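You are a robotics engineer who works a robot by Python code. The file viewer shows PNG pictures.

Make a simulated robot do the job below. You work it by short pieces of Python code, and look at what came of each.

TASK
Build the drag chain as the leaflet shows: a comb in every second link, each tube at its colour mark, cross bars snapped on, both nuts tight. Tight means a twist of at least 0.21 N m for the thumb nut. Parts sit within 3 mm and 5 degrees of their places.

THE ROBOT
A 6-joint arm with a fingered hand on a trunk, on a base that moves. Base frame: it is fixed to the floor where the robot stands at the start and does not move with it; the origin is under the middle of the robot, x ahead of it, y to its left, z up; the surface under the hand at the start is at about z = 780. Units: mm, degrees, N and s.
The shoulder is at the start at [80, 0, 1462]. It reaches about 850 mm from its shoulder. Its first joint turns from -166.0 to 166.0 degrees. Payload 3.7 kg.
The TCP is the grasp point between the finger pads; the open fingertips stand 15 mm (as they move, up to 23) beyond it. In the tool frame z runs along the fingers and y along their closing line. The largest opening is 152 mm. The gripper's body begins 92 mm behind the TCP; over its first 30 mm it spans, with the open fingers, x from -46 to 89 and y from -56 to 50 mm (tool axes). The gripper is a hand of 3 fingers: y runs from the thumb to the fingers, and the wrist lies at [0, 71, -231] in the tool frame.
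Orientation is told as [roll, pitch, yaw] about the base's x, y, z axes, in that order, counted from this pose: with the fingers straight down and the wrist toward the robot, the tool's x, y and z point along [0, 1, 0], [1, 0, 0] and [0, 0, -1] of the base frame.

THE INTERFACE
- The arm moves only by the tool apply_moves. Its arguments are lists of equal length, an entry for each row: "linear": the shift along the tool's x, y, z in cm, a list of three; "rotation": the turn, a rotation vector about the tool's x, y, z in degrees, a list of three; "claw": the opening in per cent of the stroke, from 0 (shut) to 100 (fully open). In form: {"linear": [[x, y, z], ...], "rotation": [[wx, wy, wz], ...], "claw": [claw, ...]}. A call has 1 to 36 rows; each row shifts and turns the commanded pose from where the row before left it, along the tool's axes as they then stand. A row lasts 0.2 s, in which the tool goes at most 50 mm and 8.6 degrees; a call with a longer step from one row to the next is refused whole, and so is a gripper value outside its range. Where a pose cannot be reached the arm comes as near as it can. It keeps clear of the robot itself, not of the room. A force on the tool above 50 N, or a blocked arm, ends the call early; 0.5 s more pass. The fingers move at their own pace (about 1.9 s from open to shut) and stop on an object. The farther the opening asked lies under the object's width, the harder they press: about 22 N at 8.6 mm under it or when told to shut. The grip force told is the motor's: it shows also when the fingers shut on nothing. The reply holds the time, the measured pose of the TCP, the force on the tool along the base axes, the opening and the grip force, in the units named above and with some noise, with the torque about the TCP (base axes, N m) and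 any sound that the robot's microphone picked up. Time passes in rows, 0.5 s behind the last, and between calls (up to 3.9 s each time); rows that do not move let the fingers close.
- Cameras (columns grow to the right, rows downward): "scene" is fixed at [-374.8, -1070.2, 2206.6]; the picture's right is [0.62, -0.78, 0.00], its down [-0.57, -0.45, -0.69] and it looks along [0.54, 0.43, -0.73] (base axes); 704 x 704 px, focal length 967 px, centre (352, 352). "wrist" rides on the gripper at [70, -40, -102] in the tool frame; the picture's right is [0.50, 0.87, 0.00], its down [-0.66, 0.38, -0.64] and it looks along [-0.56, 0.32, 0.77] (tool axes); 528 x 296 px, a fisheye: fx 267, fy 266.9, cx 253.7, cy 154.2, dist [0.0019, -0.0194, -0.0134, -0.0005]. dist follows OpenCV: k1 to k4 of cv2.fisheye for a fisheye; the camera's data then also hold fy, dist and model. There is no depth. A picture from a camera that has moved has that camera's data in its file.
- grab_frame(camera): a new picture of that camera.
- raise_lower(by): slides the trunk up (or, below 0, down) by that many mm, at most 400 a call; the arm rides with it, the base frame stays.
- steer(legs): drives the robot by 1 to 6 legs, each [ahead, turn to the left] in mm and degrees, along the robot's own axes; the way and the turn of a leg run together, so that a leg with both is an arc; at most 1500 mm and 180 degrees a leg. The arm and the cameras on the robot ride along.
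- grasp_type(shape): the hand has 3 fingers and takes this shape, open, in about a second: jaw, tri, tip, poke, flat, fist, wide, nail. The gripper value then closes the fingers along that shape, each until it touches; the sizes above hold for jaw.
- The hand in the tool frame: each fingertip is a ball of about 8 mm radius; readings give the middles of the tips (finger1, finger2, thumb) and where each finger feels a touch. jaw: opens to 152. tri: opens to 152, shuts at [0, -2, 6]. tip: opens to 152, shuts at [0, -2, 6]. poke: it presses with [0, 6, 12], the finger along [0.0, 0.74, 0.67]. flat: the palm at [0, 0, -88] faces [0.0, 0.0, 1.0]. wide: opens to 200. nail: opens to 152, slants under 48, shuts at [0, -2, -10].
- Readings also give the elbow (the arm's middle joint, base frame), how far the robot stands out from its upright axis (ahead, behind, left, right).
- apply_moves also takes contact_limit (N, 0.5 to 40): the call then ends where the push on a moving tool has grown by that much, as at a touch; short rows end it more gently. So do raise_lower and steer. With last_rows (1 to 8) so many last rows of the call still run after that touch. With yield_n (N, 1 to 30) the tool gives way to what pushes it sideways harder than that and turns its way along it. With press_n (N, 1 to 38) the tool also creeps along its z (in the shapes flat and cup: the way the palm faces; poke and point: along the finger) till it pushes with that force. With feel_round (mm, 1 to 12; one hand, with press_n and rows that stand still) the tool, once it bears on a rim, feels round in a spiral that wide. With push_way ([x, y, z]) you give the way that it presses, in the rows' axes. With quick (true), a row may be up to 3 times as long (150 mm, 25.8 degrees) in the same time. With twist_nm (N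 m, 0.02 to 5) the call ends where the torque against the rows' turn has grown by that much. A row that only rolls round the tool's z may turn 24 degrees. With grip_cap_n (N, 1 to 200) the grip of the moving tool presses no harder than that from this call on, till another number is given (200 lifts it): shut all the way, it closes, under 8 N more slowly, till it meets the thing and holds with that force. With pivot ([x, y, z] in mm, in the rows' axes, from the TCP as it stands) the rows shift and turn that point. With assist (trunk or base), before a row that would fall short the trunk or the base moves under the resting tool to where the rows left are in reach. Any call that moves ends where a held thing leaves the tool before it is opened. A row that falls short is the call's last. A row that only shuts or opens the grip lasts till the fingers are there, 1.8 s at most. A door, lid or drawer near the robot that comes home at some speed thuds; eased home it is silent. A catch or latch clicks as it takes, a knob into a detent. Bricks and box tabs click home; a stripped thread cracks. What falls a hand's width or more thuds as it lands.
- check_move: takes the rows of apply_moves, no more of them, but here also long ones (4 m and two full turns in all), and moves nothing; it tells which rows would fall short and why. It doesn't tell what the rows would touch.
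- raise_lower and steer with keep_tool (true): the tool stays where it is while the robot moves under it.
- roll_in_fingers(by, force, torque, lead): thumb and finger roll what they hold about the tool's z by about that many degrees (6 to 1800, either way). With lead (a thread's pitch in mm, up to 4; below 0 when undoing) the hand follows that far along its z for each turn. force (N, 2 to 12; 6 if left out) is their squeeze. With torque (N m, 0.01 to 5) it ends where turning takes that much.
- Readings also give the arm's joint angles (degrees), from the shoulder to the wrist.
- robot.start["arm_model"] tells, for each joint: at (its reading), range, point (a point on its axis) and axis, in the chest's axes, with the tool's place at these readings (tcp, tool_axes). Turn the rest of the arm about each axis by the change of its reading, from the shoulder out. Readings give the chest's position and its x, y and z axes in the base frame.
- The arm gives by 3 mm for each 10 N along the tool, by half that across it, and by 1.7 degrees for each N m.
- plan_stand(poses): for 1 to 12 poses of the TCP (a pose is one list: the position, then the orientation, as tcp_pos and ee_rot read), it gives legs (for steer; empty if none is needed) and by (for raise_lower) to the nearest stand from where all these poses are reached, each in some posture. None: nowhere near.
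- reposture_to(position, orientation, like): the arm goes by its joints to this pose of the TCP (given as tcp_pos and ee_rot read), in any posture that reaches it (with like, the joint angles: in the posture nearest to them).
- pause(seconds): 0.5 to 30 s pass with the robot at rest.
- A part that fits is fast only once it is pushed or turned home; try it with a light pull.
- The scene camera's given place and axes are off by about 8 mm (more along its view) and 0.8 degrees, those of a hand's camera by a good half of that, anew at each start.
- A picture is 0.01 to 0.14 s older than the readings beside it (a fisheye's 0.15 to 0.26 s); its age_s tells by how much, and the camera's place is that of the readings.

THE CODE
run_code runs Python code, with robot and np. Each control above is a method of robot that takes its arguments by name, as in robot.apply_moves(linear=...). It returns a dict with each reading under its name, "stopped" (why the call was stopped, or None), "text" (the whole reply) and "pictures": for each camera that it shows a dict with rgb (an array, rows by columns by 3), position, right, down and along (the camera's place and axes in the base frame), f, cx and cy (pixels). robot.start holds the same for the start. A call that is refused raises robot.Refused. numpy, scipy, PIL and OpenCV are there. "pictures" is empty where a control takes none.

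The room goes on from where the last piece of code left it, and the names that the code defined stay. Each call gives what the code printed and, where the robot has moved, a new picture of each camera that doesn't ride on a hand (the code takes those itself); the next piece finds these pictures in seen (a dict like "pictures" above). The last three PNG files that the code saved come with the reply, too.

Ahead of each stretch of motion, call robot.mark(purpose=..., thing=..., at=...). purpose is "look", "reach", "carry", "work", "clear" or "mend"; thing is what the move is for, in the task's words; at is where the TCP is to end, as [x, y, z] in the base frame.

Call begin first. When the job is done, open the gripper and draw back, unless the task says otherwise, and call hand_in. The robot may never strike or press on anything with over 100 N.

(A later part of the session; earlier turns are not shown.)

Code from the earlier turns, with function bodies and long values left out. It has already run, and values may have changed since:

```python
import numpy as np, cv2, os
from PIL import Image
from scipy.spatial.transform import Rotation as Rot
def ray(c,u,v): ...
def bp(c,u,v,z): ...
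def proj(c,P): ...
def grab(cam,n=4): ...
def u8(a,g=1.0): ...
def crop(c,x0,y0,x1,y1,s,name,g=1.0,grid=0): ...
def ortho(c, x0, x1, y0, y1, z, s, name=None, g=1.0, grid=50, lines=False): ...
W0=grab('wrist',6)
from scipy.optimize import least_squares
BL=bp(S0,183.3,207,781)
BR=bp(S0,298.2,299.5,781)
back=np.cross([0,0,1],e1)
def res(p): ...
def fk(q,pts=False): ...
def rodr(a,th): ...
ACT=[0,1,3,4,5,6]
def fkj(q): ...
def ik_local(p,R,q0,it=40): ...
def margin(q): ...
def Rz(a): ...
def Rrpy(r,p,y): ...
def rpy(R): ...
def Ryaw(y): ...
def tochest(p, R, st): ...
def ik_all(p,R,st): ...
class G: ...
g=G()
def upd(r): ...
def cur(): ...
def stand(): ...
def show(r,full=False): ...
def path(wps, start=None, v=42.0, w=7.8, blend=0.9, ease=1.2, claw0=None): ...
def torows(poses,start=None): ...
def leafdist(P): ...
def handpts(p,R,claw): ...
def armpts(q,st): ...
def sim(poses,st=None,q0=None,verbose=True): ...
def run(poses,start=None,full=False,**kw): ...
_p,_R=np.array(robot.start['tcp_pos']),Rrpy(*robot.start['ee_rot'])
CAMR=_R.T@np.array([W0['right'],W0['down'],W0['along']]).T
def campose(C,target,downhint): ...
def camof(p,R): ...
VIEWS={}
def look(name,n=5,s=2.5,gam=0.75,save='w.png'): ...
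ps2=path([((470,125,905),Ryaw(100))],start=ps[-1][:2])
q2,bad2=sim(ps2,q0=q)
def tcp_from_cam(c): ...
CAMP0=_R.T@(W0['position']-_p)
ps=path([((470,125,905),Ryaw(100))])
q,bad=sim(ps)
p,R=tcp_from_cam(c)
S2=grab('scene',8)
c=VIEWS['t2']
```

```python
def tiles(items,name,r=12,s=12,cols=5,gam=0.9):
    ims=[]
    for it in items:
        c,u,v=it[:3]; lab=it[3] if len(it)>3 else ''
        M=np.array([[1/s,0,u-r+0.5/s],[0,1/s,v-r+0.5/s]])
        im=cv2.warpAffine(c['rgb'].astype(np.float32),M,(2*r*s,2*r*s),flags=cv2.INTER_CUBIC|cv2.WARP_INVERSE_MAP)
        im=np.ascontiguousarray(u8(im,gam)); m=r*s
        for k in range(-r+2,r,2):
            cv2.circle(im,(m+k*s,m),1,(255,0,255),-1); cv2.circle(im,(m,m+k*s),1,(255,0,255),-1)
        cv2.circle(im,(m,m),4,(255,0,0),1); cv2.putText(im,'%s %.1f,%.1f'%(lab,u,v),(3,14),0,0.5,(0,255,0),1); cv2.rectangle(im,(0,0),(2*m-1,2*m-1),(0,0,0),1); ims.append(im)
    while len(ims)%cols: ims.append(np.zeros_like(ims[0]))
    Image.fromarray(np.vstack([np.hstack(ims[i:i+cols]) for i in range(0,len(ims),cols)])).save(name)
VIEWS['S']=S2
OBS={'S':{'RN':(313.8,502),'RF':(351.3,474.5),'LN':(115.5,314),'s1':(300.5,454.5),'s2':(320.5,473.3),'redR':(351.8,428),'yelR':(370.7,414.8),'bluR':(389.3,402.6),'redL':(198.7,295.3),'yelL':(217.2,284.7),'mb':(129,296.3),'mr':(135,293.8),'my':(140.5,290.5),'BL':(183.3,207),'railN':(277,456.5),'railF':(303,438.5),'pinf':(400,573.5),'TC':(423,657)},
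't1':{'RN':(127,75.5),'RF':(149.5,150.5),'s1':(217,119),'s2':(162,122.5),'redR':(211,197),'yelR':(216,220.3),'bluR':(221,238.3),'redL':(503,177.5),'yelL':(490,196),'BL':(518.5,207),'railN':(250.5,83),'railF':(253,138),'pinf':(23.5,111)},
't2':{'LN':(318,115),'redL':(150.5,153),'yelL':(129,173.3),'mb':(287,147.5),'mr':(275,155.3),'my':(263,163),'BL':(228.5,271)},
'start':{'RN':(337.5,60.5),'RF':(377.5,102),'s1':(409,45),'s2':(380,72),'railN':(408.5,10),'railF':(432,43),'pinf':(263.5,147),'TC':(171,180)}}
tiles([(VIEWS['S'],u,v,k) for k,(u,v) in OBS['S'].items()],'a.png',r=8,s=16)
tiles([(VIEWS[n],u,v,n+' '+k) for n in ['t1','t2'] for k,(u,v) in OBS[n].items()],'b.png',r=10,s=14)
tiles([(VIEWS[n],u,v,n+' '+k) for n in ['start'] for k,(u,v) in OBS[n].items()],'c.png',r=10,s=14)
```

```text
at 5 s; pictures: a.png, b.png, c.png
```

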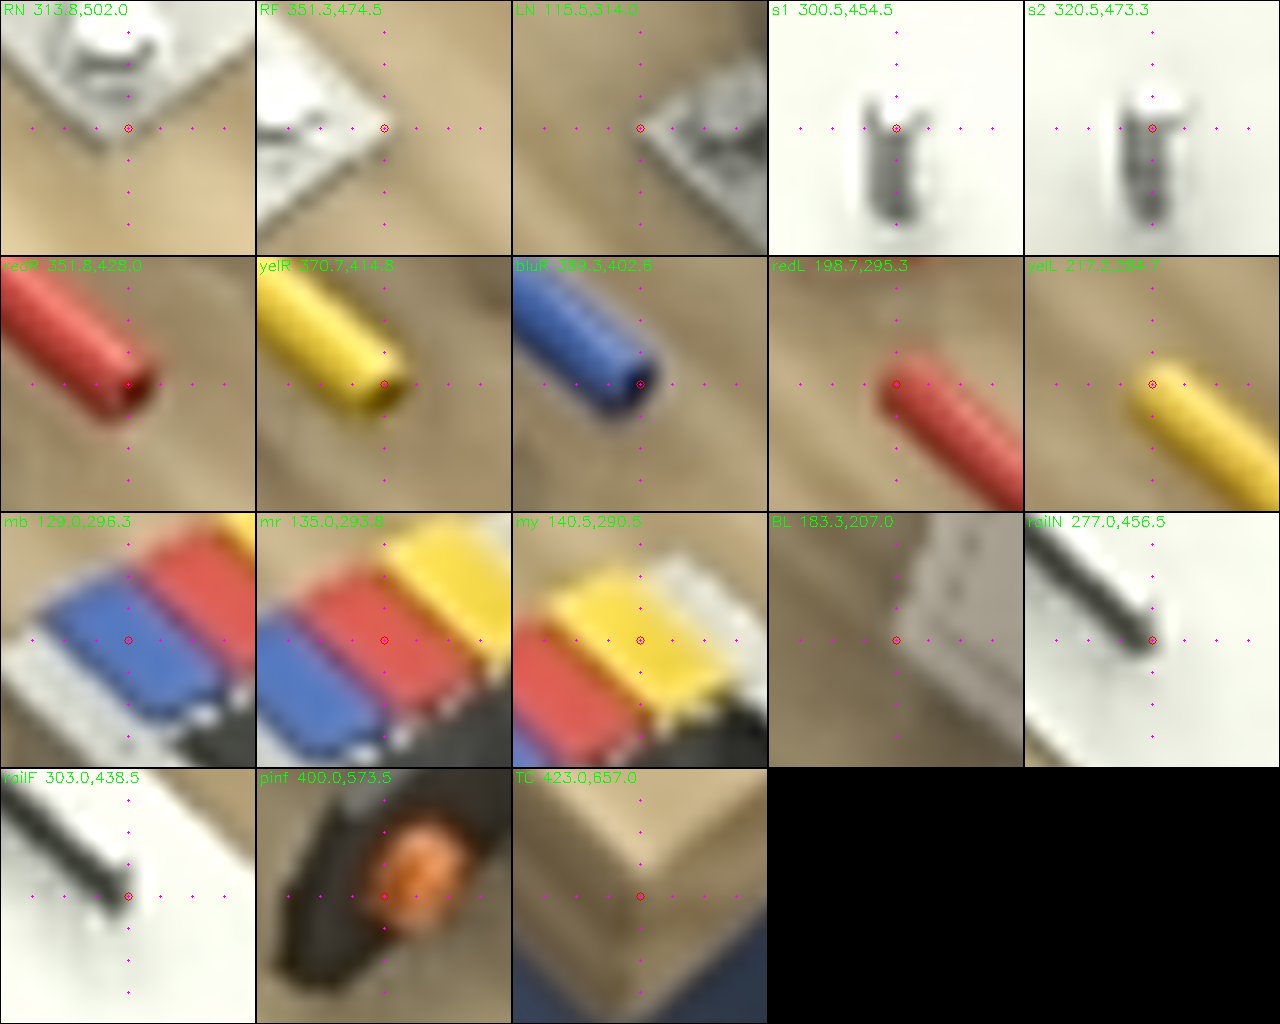

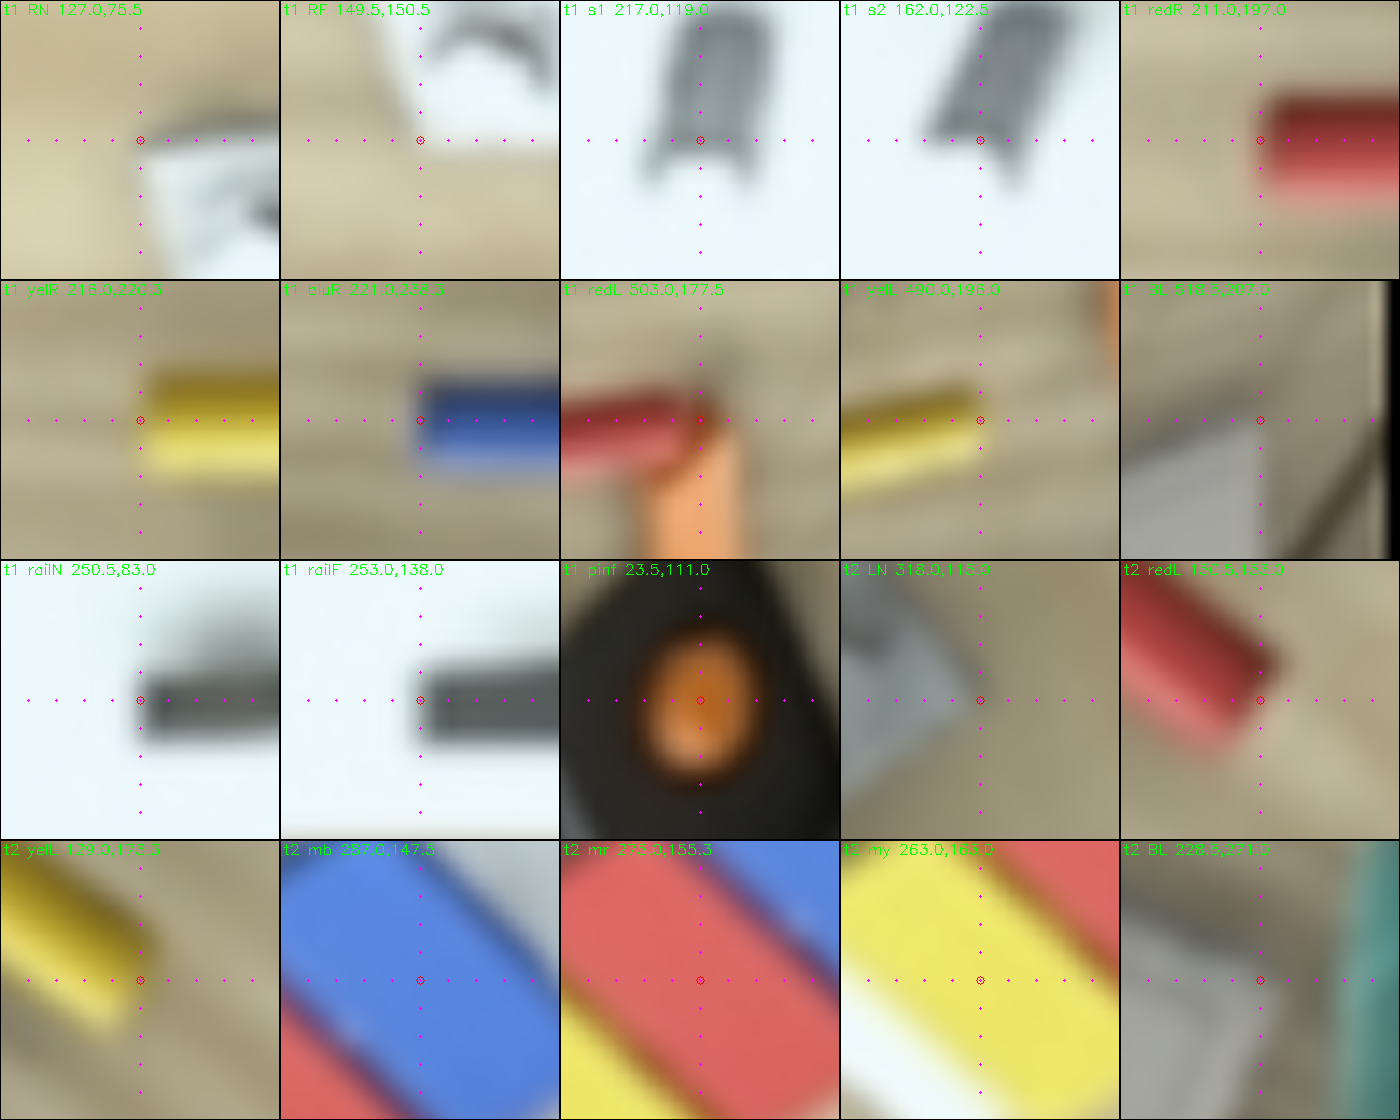

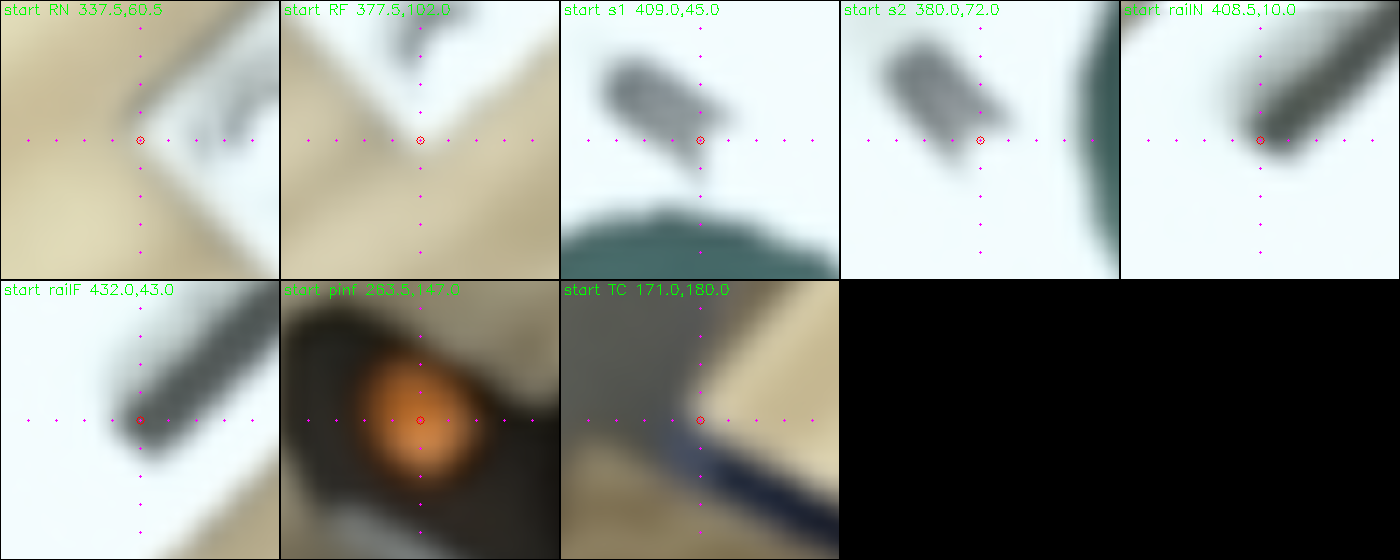

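```python
a_=np.radians(40.15)
CAMP=np.array([69.3,-40,-102.]); CAMP0=CAMP.copy()
_r=np.array([.5,.8660254,0]); _a=np.array([-np.sin(a_)*.8660254,np.sin(a_)*.5,np.cos(a_)]); CAMR=np.array([_r,np.cross(_a,_r),_a]).T
for n in ['start','t1','t2']:
    p,R=tcp_from_cam(VIEWS[n]); print(n,p,np.round(rpy(R),2).tolist(),VIEWS[n]['tcp'][0]-p)
OBS['S'].update({'RN':(312.5,502.3),'RF':(352,474.5),'LN':(115.3,314),'s1':(300.6,452.9),'s2':(320.6,471.4),'redR':(351.9,428.5),'yelR':(370.4,415.2),'bluR':(389.1,402.6),'redL':(199.3,295.0),'yelL':(217.4,284.8),'mb':(129.2,296.5),'mr':(135.1,293.9),'my':(140.7,290.6),'railN':(276.6,456.3),'railF':(302.5,438.5),'pinf':(402.1,572.3),'TC':(423.3,655.8),'BL':(182.8,207.5)})
OBS['t1'].update({'RN':(126.8,76.3),'RF':(149.6,151.2),'s1':(216.9,122.8),'s2':(160.6,125.5),'redR':(211.2,197.6),'yelR':(216.2,220.6),'bluR':(220.6,238.7),'railN':(250.6,83.6),'railF':(253,138.6),'pinf':(23.6,111.3),'yelL':(490,195.8),'redL':(502.8,177.8)})
OBS['t2'].update({'LN':(318.5,115),'redL':(150.2,153.6),'yelL':(128.9,173.8),'BL':(230,270.7)})
OBS['start'].update({'RN':(336.2,59.8),'RF':(377.7,103.5),'s1':(410.5,45.8),'s2':(380.8,72.8),'railN':(408.4,10.4),'railF':(431.6,44.4),'pinf':(263.6,147.2),'TC':(169.8,179.7)})
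def blob(c,mask,u,v,r=25):
    n,lab,st,cen=cv2.connectedComponentsWithStats(mask.astype(np.uint8)); l=lab[int(round(v)),int(round(u))]
    return tuple(cen[l]) if l else None
def marks(c):
    I=c['rgb']; R_,G_,B_=I[...,0],I[...,1],I[...,2]
    return {'mb':B_-R_>55,'mr':(R_-G_>60)&(G_-B_<35),'my':(G_-B_>70)&(R_-G_<45)}
for k,m in marks(VIEWS['t2']).items():
    b=blob(None,m,*OBS['t2'][k]); print(k,b); OBS['t2'][k]=b
def adj(c,d):
    M=np.array([c['right'],c['down'],c['along']]).T; o=dict(c)
    o['position']=np.array(c['position'])+M@d[:3]; M2=M@Rot.from_rotvec(np.radians(d[3:6])).as_matrix()
    o['right'],o['down'],o['along']=M2.T; return o
g.dw=np.zeros(6); g.ds=np.zeros(6); PTS={}; g.dv={}
def cal(c): return adj(c,g.dw if c.get('model')=='fisheye' else g.ds)
def V(n): return cal(VIEWS[n])
def tri(obs):
    A=np.zeros((3,3)); b=np.zeros(3)
    for c,(u,v) in obs:
        d=ray(c,u,v); M=np.eye(3)-np.outer(d,d); A+=M; b+=M@c['position']
    return np.linalg.solve(A,b)
EXTRA=[]
def BA(verbose=True,sp=0.6,sr=0.08):
    names=sorted({k for o in OBS.values() for k in o if sum(k in oo for oo in OBS.values())>=2}); vs=[n for n in OBS if VIEWS[n].get('model')=='fisheye']
    X0=[tri([(V(n),o[k]) for n,o in OBS.items() if k in o]) for k in names]
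    def f(x,rep=False):
        dw,ds=x[:6],x[6:12]; dv=x[12:12+6*len(vs)].reshape(-1,6); X=dict(zip(names,x[12+6*len(vs):].reshape(-1,3)))
        r=[dw/np.array([3,3,3,.35,.35,.35]),ds/np.array([6,6,12,.6,.6,.6]),(dv/np.array([sp]*3+[sr]*3)).ravel()]
        for n,o in OBS.items():
            c=adj(VIEWS[n],dw+dv[vs.index(n)]) if n in vs else adj(VIEWS[n],ds)
            ks=[k for k in o if k in X]; e=proj(c,np.array([X[k] for k in ks]))-np.array([o[k] for k in ks])
            r.append(e.ravel()/0.45)
            if rep: print(n,'rms %.2f'%np.sqrt((e**2).mean()),{k:np.round(v,1).tolist() for k,v in zip(ks,e) if np.abs(v).max()>0.9})
        for fn in EXTRA: r.append(np.atleast_1d(fn(dw,ds,X)))
        return np.concatenate(r)
    s=least_squares(f,np.r_[g.dw,g.ds,np.zeros(6*len(vs)),np.ravel(X0)],loss='soft_l1',f_scale=2)
    g.dw,g.ds=s.x[:6],s.x[6:12]; PTS.update(zip(names,s.x[12+6*len(vs):].reshape(-1,3))); g.dv=dict(zip(vs,s.x[12:12+6*len(vs)].reshape(-1,6)))
    sd=np.sqrt(np.diag(np.linalg.inv(s.jac.T@s.jac)))
    if verbose:
        f(s.x,True); print('dw',np.round(g.dw,2).tolist(),'sd',np.round(sd[:6],2).tolist()); print('ds',np.round(g.ds,2).tolist())
        for k in names: print(k,PTS[k],end='; ')
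BA()
```

```text
start [ 260.2 -448.8  997.8] [0.0, -0.03, 0.05] [-0.6 -0.2  0.2]
t1 [ 384.  -297.9  905.6] [0.09, -0.15, 50.04] [ 1.1  1.2 -1. ]
t2 [471.3 121.4 905.1] [0.16, 0.01, 100.01] [ 0.4  0.3 -0.4]
mb (np.float64(287.03621169916437), np.float64(147.27855153203342))
mr (np.float64(274.8867924528302), np.float64(155.42138364779873))
my (np.float64(263.40849673202615), np.float64(162.80392156862746))
S rms 0.36 {'redL': [-1.2, 0.0], 'pinf': [0.0, -1.0]}
t1 rms 0.99 {'pinf': [4.9, -0.6]}
t2 rms 0.17 {}
start rms 1.30 {'RN': [1.2, -0.2], 'RF': [-0.1, -1.3], 'pinf': [-4.2, 2.4]}
dw [-1.47, -8.58, -6.17, -1.43, -0.46, 0.72] sd [1.85, 3.77, 4.45, 0.31, 0.23, 0.25]
ds [1.49, -3.15, 15.31, -0.0, 0.63, -0.06]
BL [799.8 331.  800. ]; LN [472.1 204.  785.5]; RF [ 455.7 -436.7  788.9]; RN [ 363.6 -420.4  788.4]; TC [ 250.6 -735.7  789.1]; bluR [ 616.9 -397.4  809. ]; mb [496.8 176.7 833.7]; mr [513.7 178.5 828.1]; my [526.5 175.8 829.1]; pinf [ 363.1 -615.4  765. ]; railF [ 458.3 -317.6  794.6]; railN [ 397.4 -307.6  794.4]; redL [603.8  89.4 810.3]; redR [ 524.2 -381.1  808.2]; s1 [ 422.5 -343.7  808.8]; s2 [ 414.  -397.6  807.9]; yelL [651.5  81.3 809. ]; yelR [ 569.8 -389.1  809.5];
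at 5 s; pictures: none, as the robot has not moved
```

```python
del OBS['S']['pinf']; g.dw[:]=0; g.ds[:]=0
BA()
c=VIEWS['t2']; p,R=tcp_from_cam(c); tips=p+c['tips']@R.T
uv=proj(c,tips); uv2=proj(cal(c),tips); print('\n',uv,uv2,np.linalg.norm(tips-c['position'],axis=1))
tiles([(c,u,v) for u,v in uv]+[(VIEWS['start'],u,v) for u,v in uv2],'a.png',r=36,s=6,cols=3)
```

```text
S rms 0.31 {'redL': [-1.0, 0.1]}
t1 rms 0.21 {}
t2 rms 0.17 {}
start rms 0.32 {}
dw [0.56, -7.61, -3.31, -0.97, -0.43, 0.57] sd [1.79, 3.22, 3.35, 0.29, 0.26, 0.24]
ds [1.1, -9.79, 10.02, -0.22, 0.64, -0.14]
BL [804.4 337.8 791.4]; LN [471.4 206.  782.6]; RF [ 457.  -436.1  786.3]; RN [ 364.5 -419.8  786.2]; TC [ 253.2 -736.1  783. ]; bluR [ 619.3 -396.6  805. ]; mb [497.4 180.2 829.1]; mr [514.7 182.3 822.9]; my [527.6 179.6 823.8]; pinf [ 352.2 -580.8  797. ]; railF [ 459.6 -316.6  791.6]; railN [ 398.7 -306.6  791.5]; redL [605.6  92.3 805.2]; redR [ 525.9 -380.3  804.9]; s1 [ 423.9 -342.8  806. ]; s2 [ 415.2 -396.8  805.4]; yelL [653.5  84.2 803.8]; yelR [ 571.9 -388.2  805.9]; 
 [[407.7  68.6]
 [254.3 232. ]
 [ 99.2  69.4]] [[406.5  79.7]
 [256.3 235.8]
 [101.1  84. ]] [135.6 196.7 135.9]
at 5 s; pictures: a.png
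```

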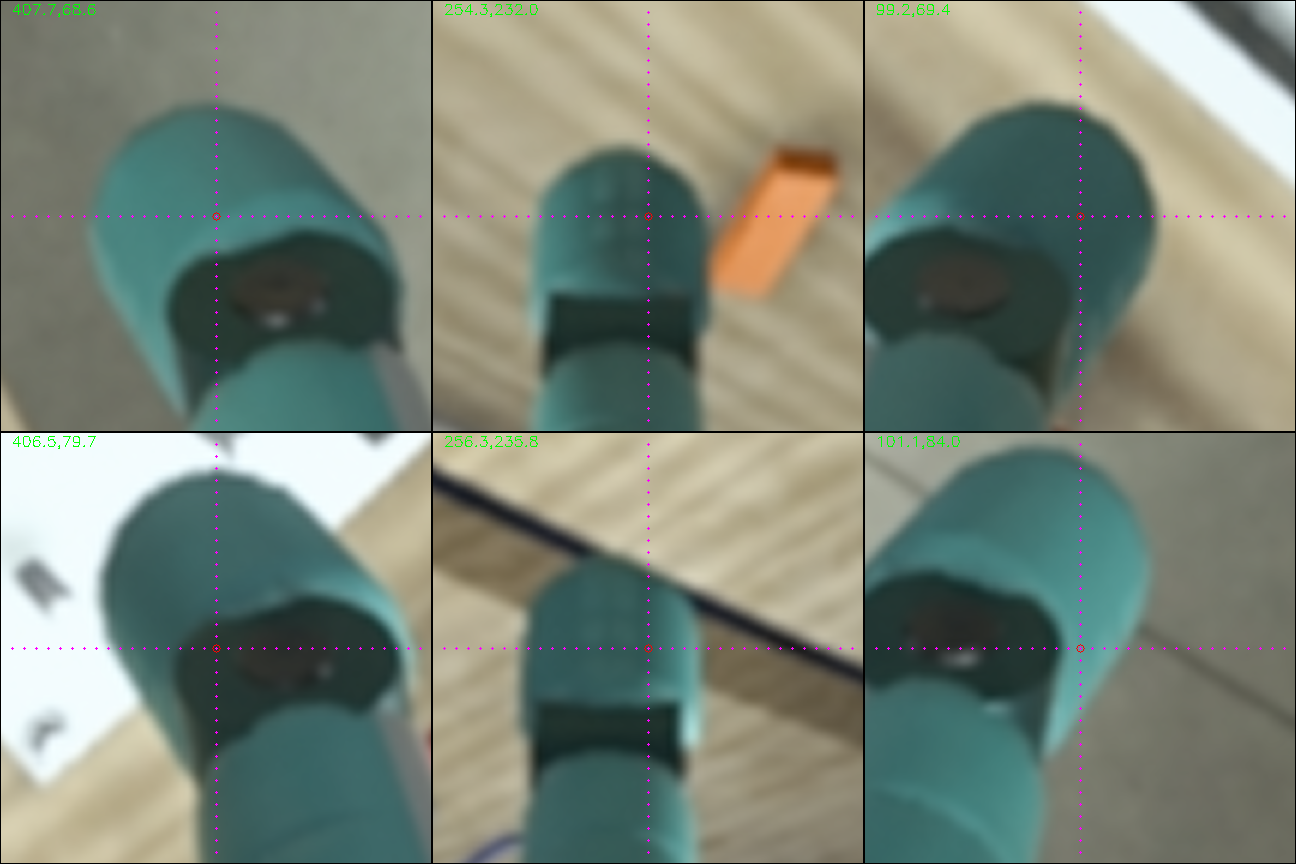

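```python
TIPS0=np.array(VIEWS['t2']['tips']); TIPUV=np.array([[405.9,68.9],[249.6,234.0],[92.9,69.6]])
CT=camof(np.zeros(3),np.eye(3))
def tipres(dw,ds,X): return (proj(adj(CT,dw),TIPS0)-TIPUV).ravel()/np.array([1.0,2.0,.7,2.0,1.0,2.0])
EXTRA[:]=[tipres]
BA(); print('\n',proj(cal(CT),TIPS0)-TIPUV)
Sc=V('S'); ZT=781.
BL=bp(Sc,182.8,207.5,783); BR=bp(Sc,298.2,299.5,783); e1=(BR-BL)/np.linalg.norm(BR-BL); back=np.cross([0,0,1],e1)
def res(p):
    up=np.cos(p[0])*np.array([0,0,1.])+np.sin(p[0])*back
    return np.r_[proj(Sc,BL+p[1]*up)-[225.3,87.3],proj(Sc,BR+p[1]*up)-[351.8,173]]
r=least_squares(res,[0.3,300]); LUP=np.cos(r.x[0])*np.array([0,0,1.])+np.sin(r.x[0])*back; LH=r.x[1]; LN=np.cross(e1,LUP); print(BL,BR,np.degrees(r.x[0]),LH,r.fun)
for zc in [1300,1270]:
  st=(0,0,0,zc)
  for roll,a,ac in [(70,310,320),(80,310,320),(90,110,170),(80,110,200)]:
    T=BL+a*e1+125*LUP; p,R=campose(BL+ac*e1+125*LUP+240*LN,T,np.cos(np.radians(roll))*LUP+np.sin(np.radians(roll))*e1)
    s=ik_all(p,R,st); H,rh=handpts(p,R,100)
    print(zc,roll,a,p,rpy(R).round().tolist(),np.round(s[1][ACT]).tolist() if s else None,int((leafdist(H)-rh).min()),int((H[:,2]-rh).min()))
```

```text
S rms 0.34 {'redL': [-1.0, 0.1]}
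t1 rms 0.24 {}
t2 rms 0.18 {}
start rms 0.30 {}
dw [2.6, -2.82, 1.11, -0.67, 0.05, 0.1] sd [0.7, 0.9, 0.69, 0.25, 0.21, 0.13]
ds [9.09, -10.59, -6.7, -0.09, 0.51, -0.74]
BL [813.4 353.7 783.6]; LN [474.2 214.6 776.5]; RF [ 466.4 -436.7  781.2]; RN [ 372.3 -421.3  781.1]; TC [ 263.  -742.7  776.9]; bluR [ 630.9 -394.8  799.8]; mb [503.1 191.4 820.3]; mr [520.6 193.3 814.4]; my [533.4 189.9 816.5]; pinf [ 360.5 -582.8  794.2]; railF [ 468.4 -315.1  785.9]; railN [ 406.6 -305.5  785.2]; redL [611.5 100.1 800.4]; redR [ 535.9 -379.2  800. ]; s1 [ 432.3 -342.2  800.7]; s2 [ 423.8 -397.3  800.4]; yelL [660.4  92.4 798.8]; yelR [ 582.6 -386.8  800.9]; 
 [[-1.   1. ]
 [ 1.  -1.1]
 [-0.3  3. ]]
[814.4 356.3 783. ] [750.2 -60.  783. ] 30.267557641103508 300.1424378676653 [-0.2  0.5  0.1 -0.5]
1300 70 310 [734.1  54.7 945.4] [42.0, -41.0, -12.0] [8.0, 58.0, 34.0, 32.0, -96.0, -22.0] 40 878
1300 80 310 [734.5  54.9 946.1] [53.0, -39.0, -25.0] [10.0, 54.0, 38.0, 40.0, -95.0, -19.0] 40 881
1300 90 110 [757.7 229.3 949.1] [69.0, -33.0, -29.0] None 34 892
1300 80 110 [750.7 214.1 950.8] [64.0, -37.0, -15.0] None 35 888
1270 70 310 [734.1  54.7 945.4] [42.0, -41.0, -12.0] [8.0, 57.0, 42.0, 32.0, -102.0, -18.0] 40 878
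1270 80 310 [734.5  54.9 946.1] [53.0, -39.0, -25.0] [10.0, 53.0, 46.0, 41.0, -100.0, -14.0] 40 881
1270 90 110 [757.7 229.3 949.1] [69.0, -33.0, -29.0] None 34 892
1270 80 110 [750.7 214.1 950.8] [64.0, -37.0, -15.0] None 35 888
at 5 s; pictures: none, as the robot has not moved
```

```python
def lookleaf(a,ac,roll,dist=245,b=130):
    T=BL+a*e1+b*LUP; return campose(BL+ac*e1+b*LUP+dist*LN,T,np.cos(np.radians(roll))*LUP+np.sin(np.radians(roll))*e1)
def stands_along(st,legs,n=8):
    x,y,h,z=st; out=[]
    for d,t in legs:
        for i in range(n):
            hm=np.radians(h+t/n/2); x+=d/n*np.cos(hm); y+=d/n*np.sin(hm); h+=t/n; out.append((x,y,h,z))
    return out
def jq(p,R,st):
    s=ik_all(p,R,st); return (np.round(s[1][ACT]).astype(int).tolist(),int(margin(s[1]))) if s else None
pL,RL=lookleaf(115,135,80); pR,RR=lookleaf(310,320,80); print(pL,rpy(RL),pR,rpy(RR))
legs=[[0,-44],[255,0]]
pm=np.array([620,180,1085.])
ps=path([(pm,RL)]); sim(ps)
for st in stands_along(stand(),legs,4): print(np.round(st),jq(pm,RL,st))
st1=st[:3]+(1310,)
ps2=path([(pL,RL),(pR,RR)],start=(pm-[0,0,150],RL)); sim(ps2,st=st1)
print(jq(pL,RL,st1),jq(pR,RR,st1))
```

```text
[761.3 243.1 953.2] [ 54.4 -38.5 -23.5] [732.7  55.  952.9] [ 53.  -38.8 -24.6]
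rows 17 margin -2 maxdq 6 leaflet 222 armlow 1094 end [-2.0, 26.0, 85.0, 42.0, -102.0, 2.0] BAD [(5, [-14.0, 29.0, 73.0, -12.0, -115.0, -60.0]), (6, [-11.0, 30.0, 74.0, -7.0, -116.0, -55.0]), (7, [-10.0, 31.0, 74.0, -1.0, -117.0, -50.0]), (8, [-8.0, 31.0, 75.0, 5.0, -117.0, -44.0])]
[  -0.    1.  -11. 1463.] ([-15, 27, 84, 42, -100, 3], 14)
[  -0.    1.  -22. 1463.] ([-28, 28, 82, 41, -99, 4], 16)
[  -0.    1.  -33. 1463.] ([-41, 29, 80, 41, -97, 5], 18)
[  -0.    1.  -44. 1463.] ([-53, 31, 76, 40, -95, 5], 20)
[  45.  -43.  -44. 1463.] ([-60, 25, 87, 39, -94, 12], 20)
[  91.  -87.  -44. 1463.] ([-68, 20, 94, 36, -92, 20], 22)
[ 137. -132.  -44. 1463.] ([-76, 17, 99, 32, -89, 28], 25)
[ 183. -176.  -44. 1463.] ([-86, 16, 102, 28, -86, 35], 29)
rows 10 margin 17 maxdq 113 leaflet 44 armlow 929 end [-63.0, 22.0, 97.0, 37.0, -98.0, 21.0]  
([-81, 44, 57, 32, -74, 23], 41) ([-63, 22, 97, 37, -98, 21], 17)
at 5 s; pictures: none, as the robot has not moved
```

```python
pm=np.array([640,205,975.])
ps=path([(pm,RL)]); q,bad=sim(ps)
for st in stands_along(stand(),legs,2): print(np.round(st),jq(pm,RL,st))
print(jq(pm,RL,st1))
if not bad:
    robot.mark(purpose='look',thing='leaflet',at=pm.tolist())
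    run(ps); c=look('l0')
```

```text
rows 17 margin 9 maxdq 5 leaflet 153 armlow 1095 end [-5.0, 31.0, 53.0, 42.0, -79.0, -14.0]  
[  -0.    1.  -22. 1463.] ([-31, 34, 48, 42, -75, -13], 39)
[  -0.    1.  -44. 1463.] ([-56, 41, 34, 43, -69, -15], 32)
[  91.  -87.  -44. 1463.] ([-70, 24, 64, 38, -70, 6], 45)
[ 183. -176.  -44. 1463.] ([-87, 19, 73, 31, -63, 23], 52)
([-87, 23, 100, 27, -90, 38], 24)
STOP: None time_s 8.8 | tcp_pos [637.4, 206.9, 976.0] | ee_rot [54.2, -38.4, -23.5] | force [-1.0, -0.5, 0.9] | ft_torque [-0.02, -0.02, 0.0] | opening 151.7 | grasp_force 0.1 | fingertips [[72.9, 42.1, 5.9], [-73.1, 42.7, 5.6], [-0.5, -84.3, 5.8]] | joint angles [-5.7, 30.2, 0.0, 54.5, 41.5, -79.9, -12.5] | chest position [-0.3, 1.2, 1462.7]
   > joints allow a turn about the tool's z of: [170.0, -150.0]
at 9 s; pictures: scene, w.png
```

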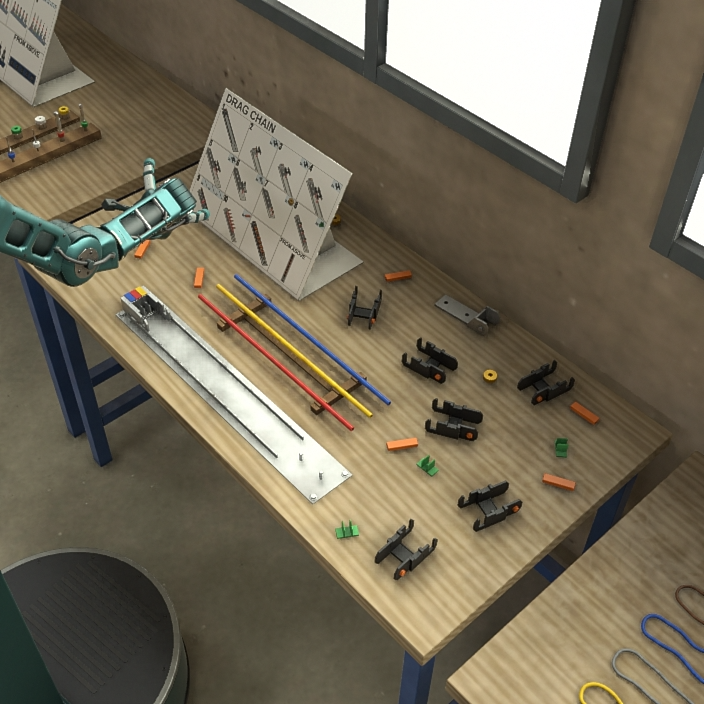

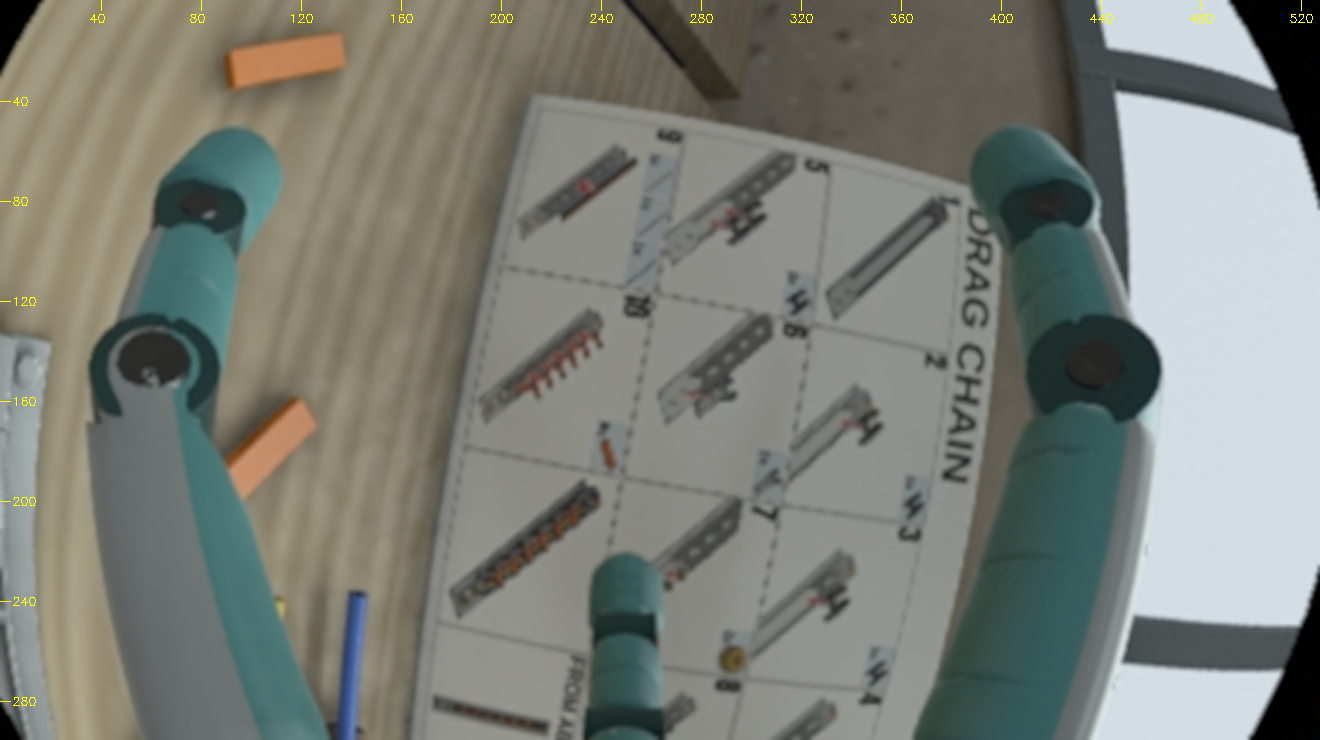

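```python
def rect(c,o,ea,eb,a0,a1,b0,b1,s,name=None,gam=1.0,stretch=True,sharp=0):
    A,B=np.meshgrid(a0+(np.arange(int((a1-a0)*s))+.5)/s,b1-(np.arange(int((b1-b0)*s))+.5)/s)
    P=o+A[...,None]*ea+B[...,None]*eb; uv=proj(c,P).astype(np.float32); I=c['rgb'].astype(np.float32)
    if sharp: I=I+sharp*(I-cv2.GaussianBlur(I,(0,0),1.2))
    im=cv2.remap(I,uv[...,0],uv[...,1],cv2.INTER_CUBIC)
    if stretch:
        lo,hi=np.percentile(im,0.5),np.percentile(im,97); im=(im-lo)/(hi-lo)*235
    im=u8(im,gam)
    if name: Image.fromarray(im).save(name)
    return im
c=look('l0',n=16,save=None)
rect(cal(c),BL,e1,LUP,-10,436,-10,310,3.4,'a.png',sharp=1.5)
OBS['l0']={'BL':(212.6,37.6),'bluL':(142.5,236),'LF':(19.5,136.5)}
tiles([(c,u,v,k) for k,(u,v) in OBS['l0'].items()]+[(VIEWS['t2'],113,189,'t2 bluL'),(VIEWS['t1'],478,213,'t1 bluL'),(S2,234.3,275.3,'S bluL')],'b.png',r=10,s=14,cols=6)
```

```text
at 9 s; pictures: a.png, b.png
```

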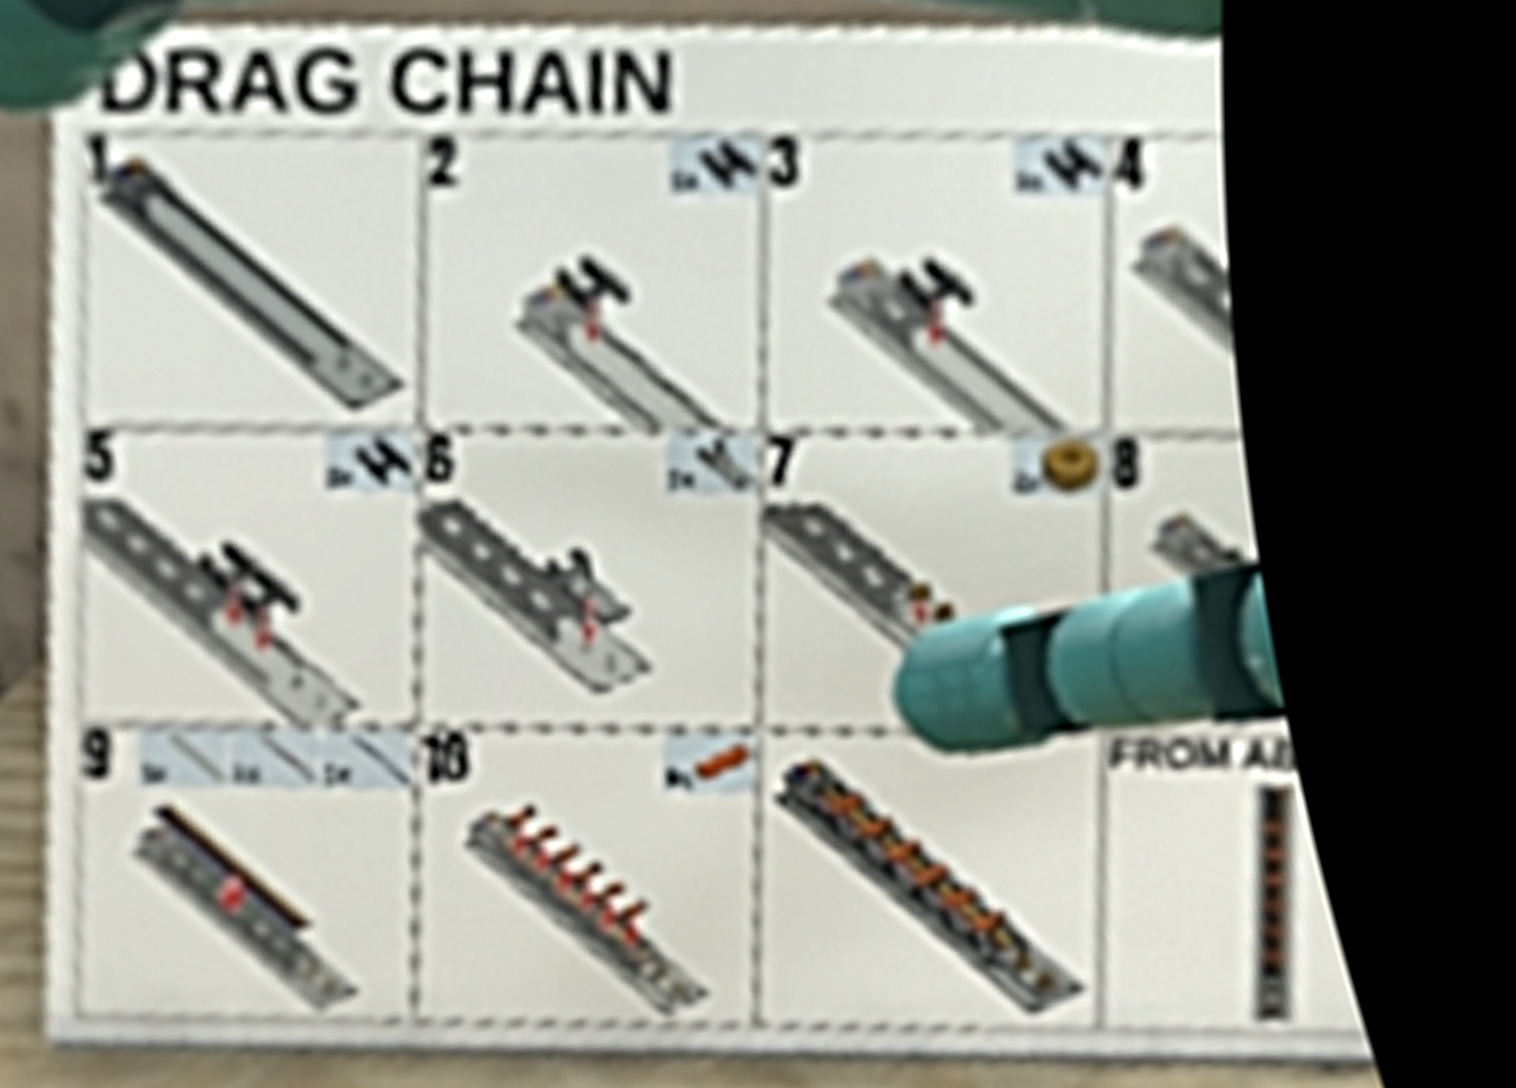

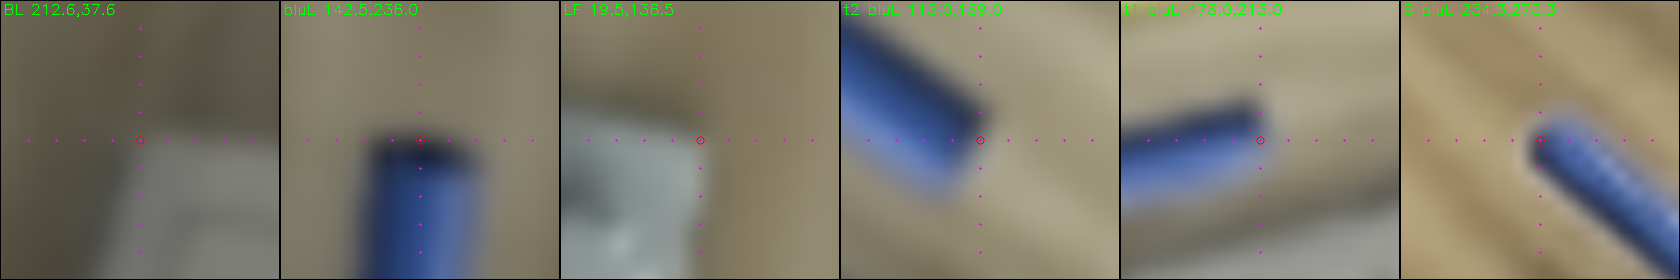

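```python
OBS['l0']={'BL':(212.2,37.0),'bluL':(142.8,236.5)}
OBS['t2']['bluL']=(112,189.6); OBS['t1']['bluL']=(478.2,212.4); OBS['S']['bluL']=(235.2,275.3)
BA(); print()
robot.mark(purpose='reach',thing='stand at the table, for the leaflet and the links',at=pm.tolist())
show(robot.steer(legs=[[0,-44],[250,0]],keep_tool=True),True)
```

```text
S rms 0.33 {'redL': [-0.9, 0.0]}
t1 rms 0.22 {}
t2 rms 0.17 {}
start rms 0.28 {}
l0 rms 0.19 {}
dw [2.97, -2.81, 1.0, -0.66, -0.12, 0.09] sd [0.64, 0.87, 0.67, 0.2, 0.15, 0.12]
ds [8.63, -9.16, -6.78, -0.06, 0.53, -0.66]
BL [815.2 353.2 783.8]; LN [474.6 214.1 776.9]; RF [ 466.  -437.   781.1]; RN [ 371.9 -421.5  780.9]; TC [ 262.1 -742.9  777.1]; bluL [707.   82.9 799.4]; bluR [ 630.5 -395.5  799.9]; mb [503.5 191.1 820.4]; mr [521.1 193.1 814.4]; my [534.  189.8 816.3]; pinf [ 359.8 -582.9  794.2]; railF [ 468.3 -315.5  785.7]; railN [ 406.6 -305.7  784.9]; redL [612.2  99.5 800.5]; redR [ 535.6 -379.7  800. ]; s1 [ 432.2 -342.5  800.5]; s2 [ 423.5 -397.6  800.3]; yelL [661.   91.8 799. ]; yelR [ 582.2 -387.4  800.9]; 
time_s: 20.7
tcp_pos: [636.1, 209.7, 976.9]
ee_rot: [54.3, -38.6, -23.1]
force: [-0.5, 0.5, 0.0]
ft_torque: [0.01, -0.02, 0.0]
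opening: 151.7
grasp_force: 0.1
shape: jaw
fingertips: [[72.9, 42.1, 5.9], [-73.1, 42.7, 5.6], [-0.5, -84.3, 5.8]]
joint angles: [-86.9, 19.4, 0.0, 72.4, 30.9, -63.1, 22.8]
elbow: [341.7, -130.2, 1150.4]
trunk travel left (down, up): [-823.0, 17.0]
robot x, y, heading: [177.4, -173.3, -44.4]
stands out: [268.0, 268.0, 649.0, 304.0]
chest position: [178.5, -173.6, 1461.1]
chest axes: [[0.7177, -0.6964, -0.0007], [0.6964, 0.7177, -0.0001], [0.0006, -0.0004, 1.0]]
at 21 s; pictures: scene
```

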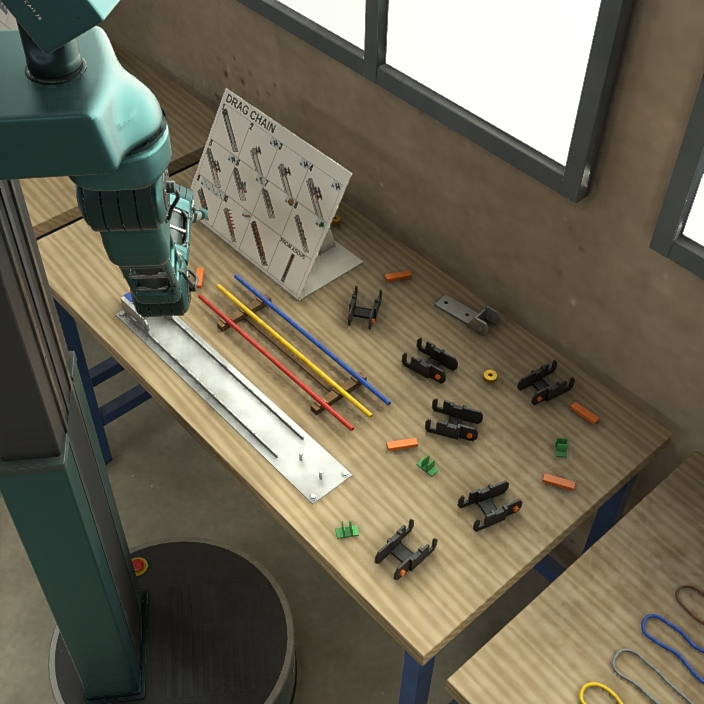

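```python
c=look('l1',n=6,save=None)
pR,RR=lookleaf(345,345,82,dist=228,b=92); print(pR,rpy(RR))
ps=path([(pR,RR)],v=32); q,bad=sim(ps); H,rh=handpts(pR,RR,100); print((H[:,2]-rh).min())
print('check plane',[(bp(V('l0'),u,v,783)-BL)@back for u,v in [(212.2,37),(166,290)]])
if not bad:
    robot.mark(purpose='look',thing='leaflet',at=pR.tolist())
    run(ps); c=look('l2',n=20)
    rect(cal(c),BL,e1,LUP,205,436,-5,190,6.5,'a.png',sharp=1.5)
```

```text
[724.   25.8 911.5] [ 53.7 -38.6 -28.1]
rows 8 margin 49 maxdq 4 leaflet 31 armlow 1045 end [-60.0, 18.0, 61.0, 41.0, -66.0, -5.0]  
847.312213415851
check plane [np.float64(3.3733928210739), np.float64(0.7921817158755542)]
STOP: None time_s 22.7 | tcp_pos [722.3, 26.1, 910.9] | ee_rot [53.9, -38.6, -27.9] | force [0.5, -0.3, -0.4] | ft_torque [0.03, -0.02, 0.0] | opening 151.7 | grasp_force 0.1 | fingertips [[72.9, 42.1, 5.9], [-73.1, 42.7, 5.6], [-0.5, -84.3, 5.8]] | joint angles [-59.7, 18.0, 0.0, 60.4, 41.4, -65.7, -5.7] | chest position [177.4, -172.8, 1461.6]
   > joints allow a turn about the tool's z of: [140.0, -190.0]
at 23 s; pictures: scene, w.png, a.png
```

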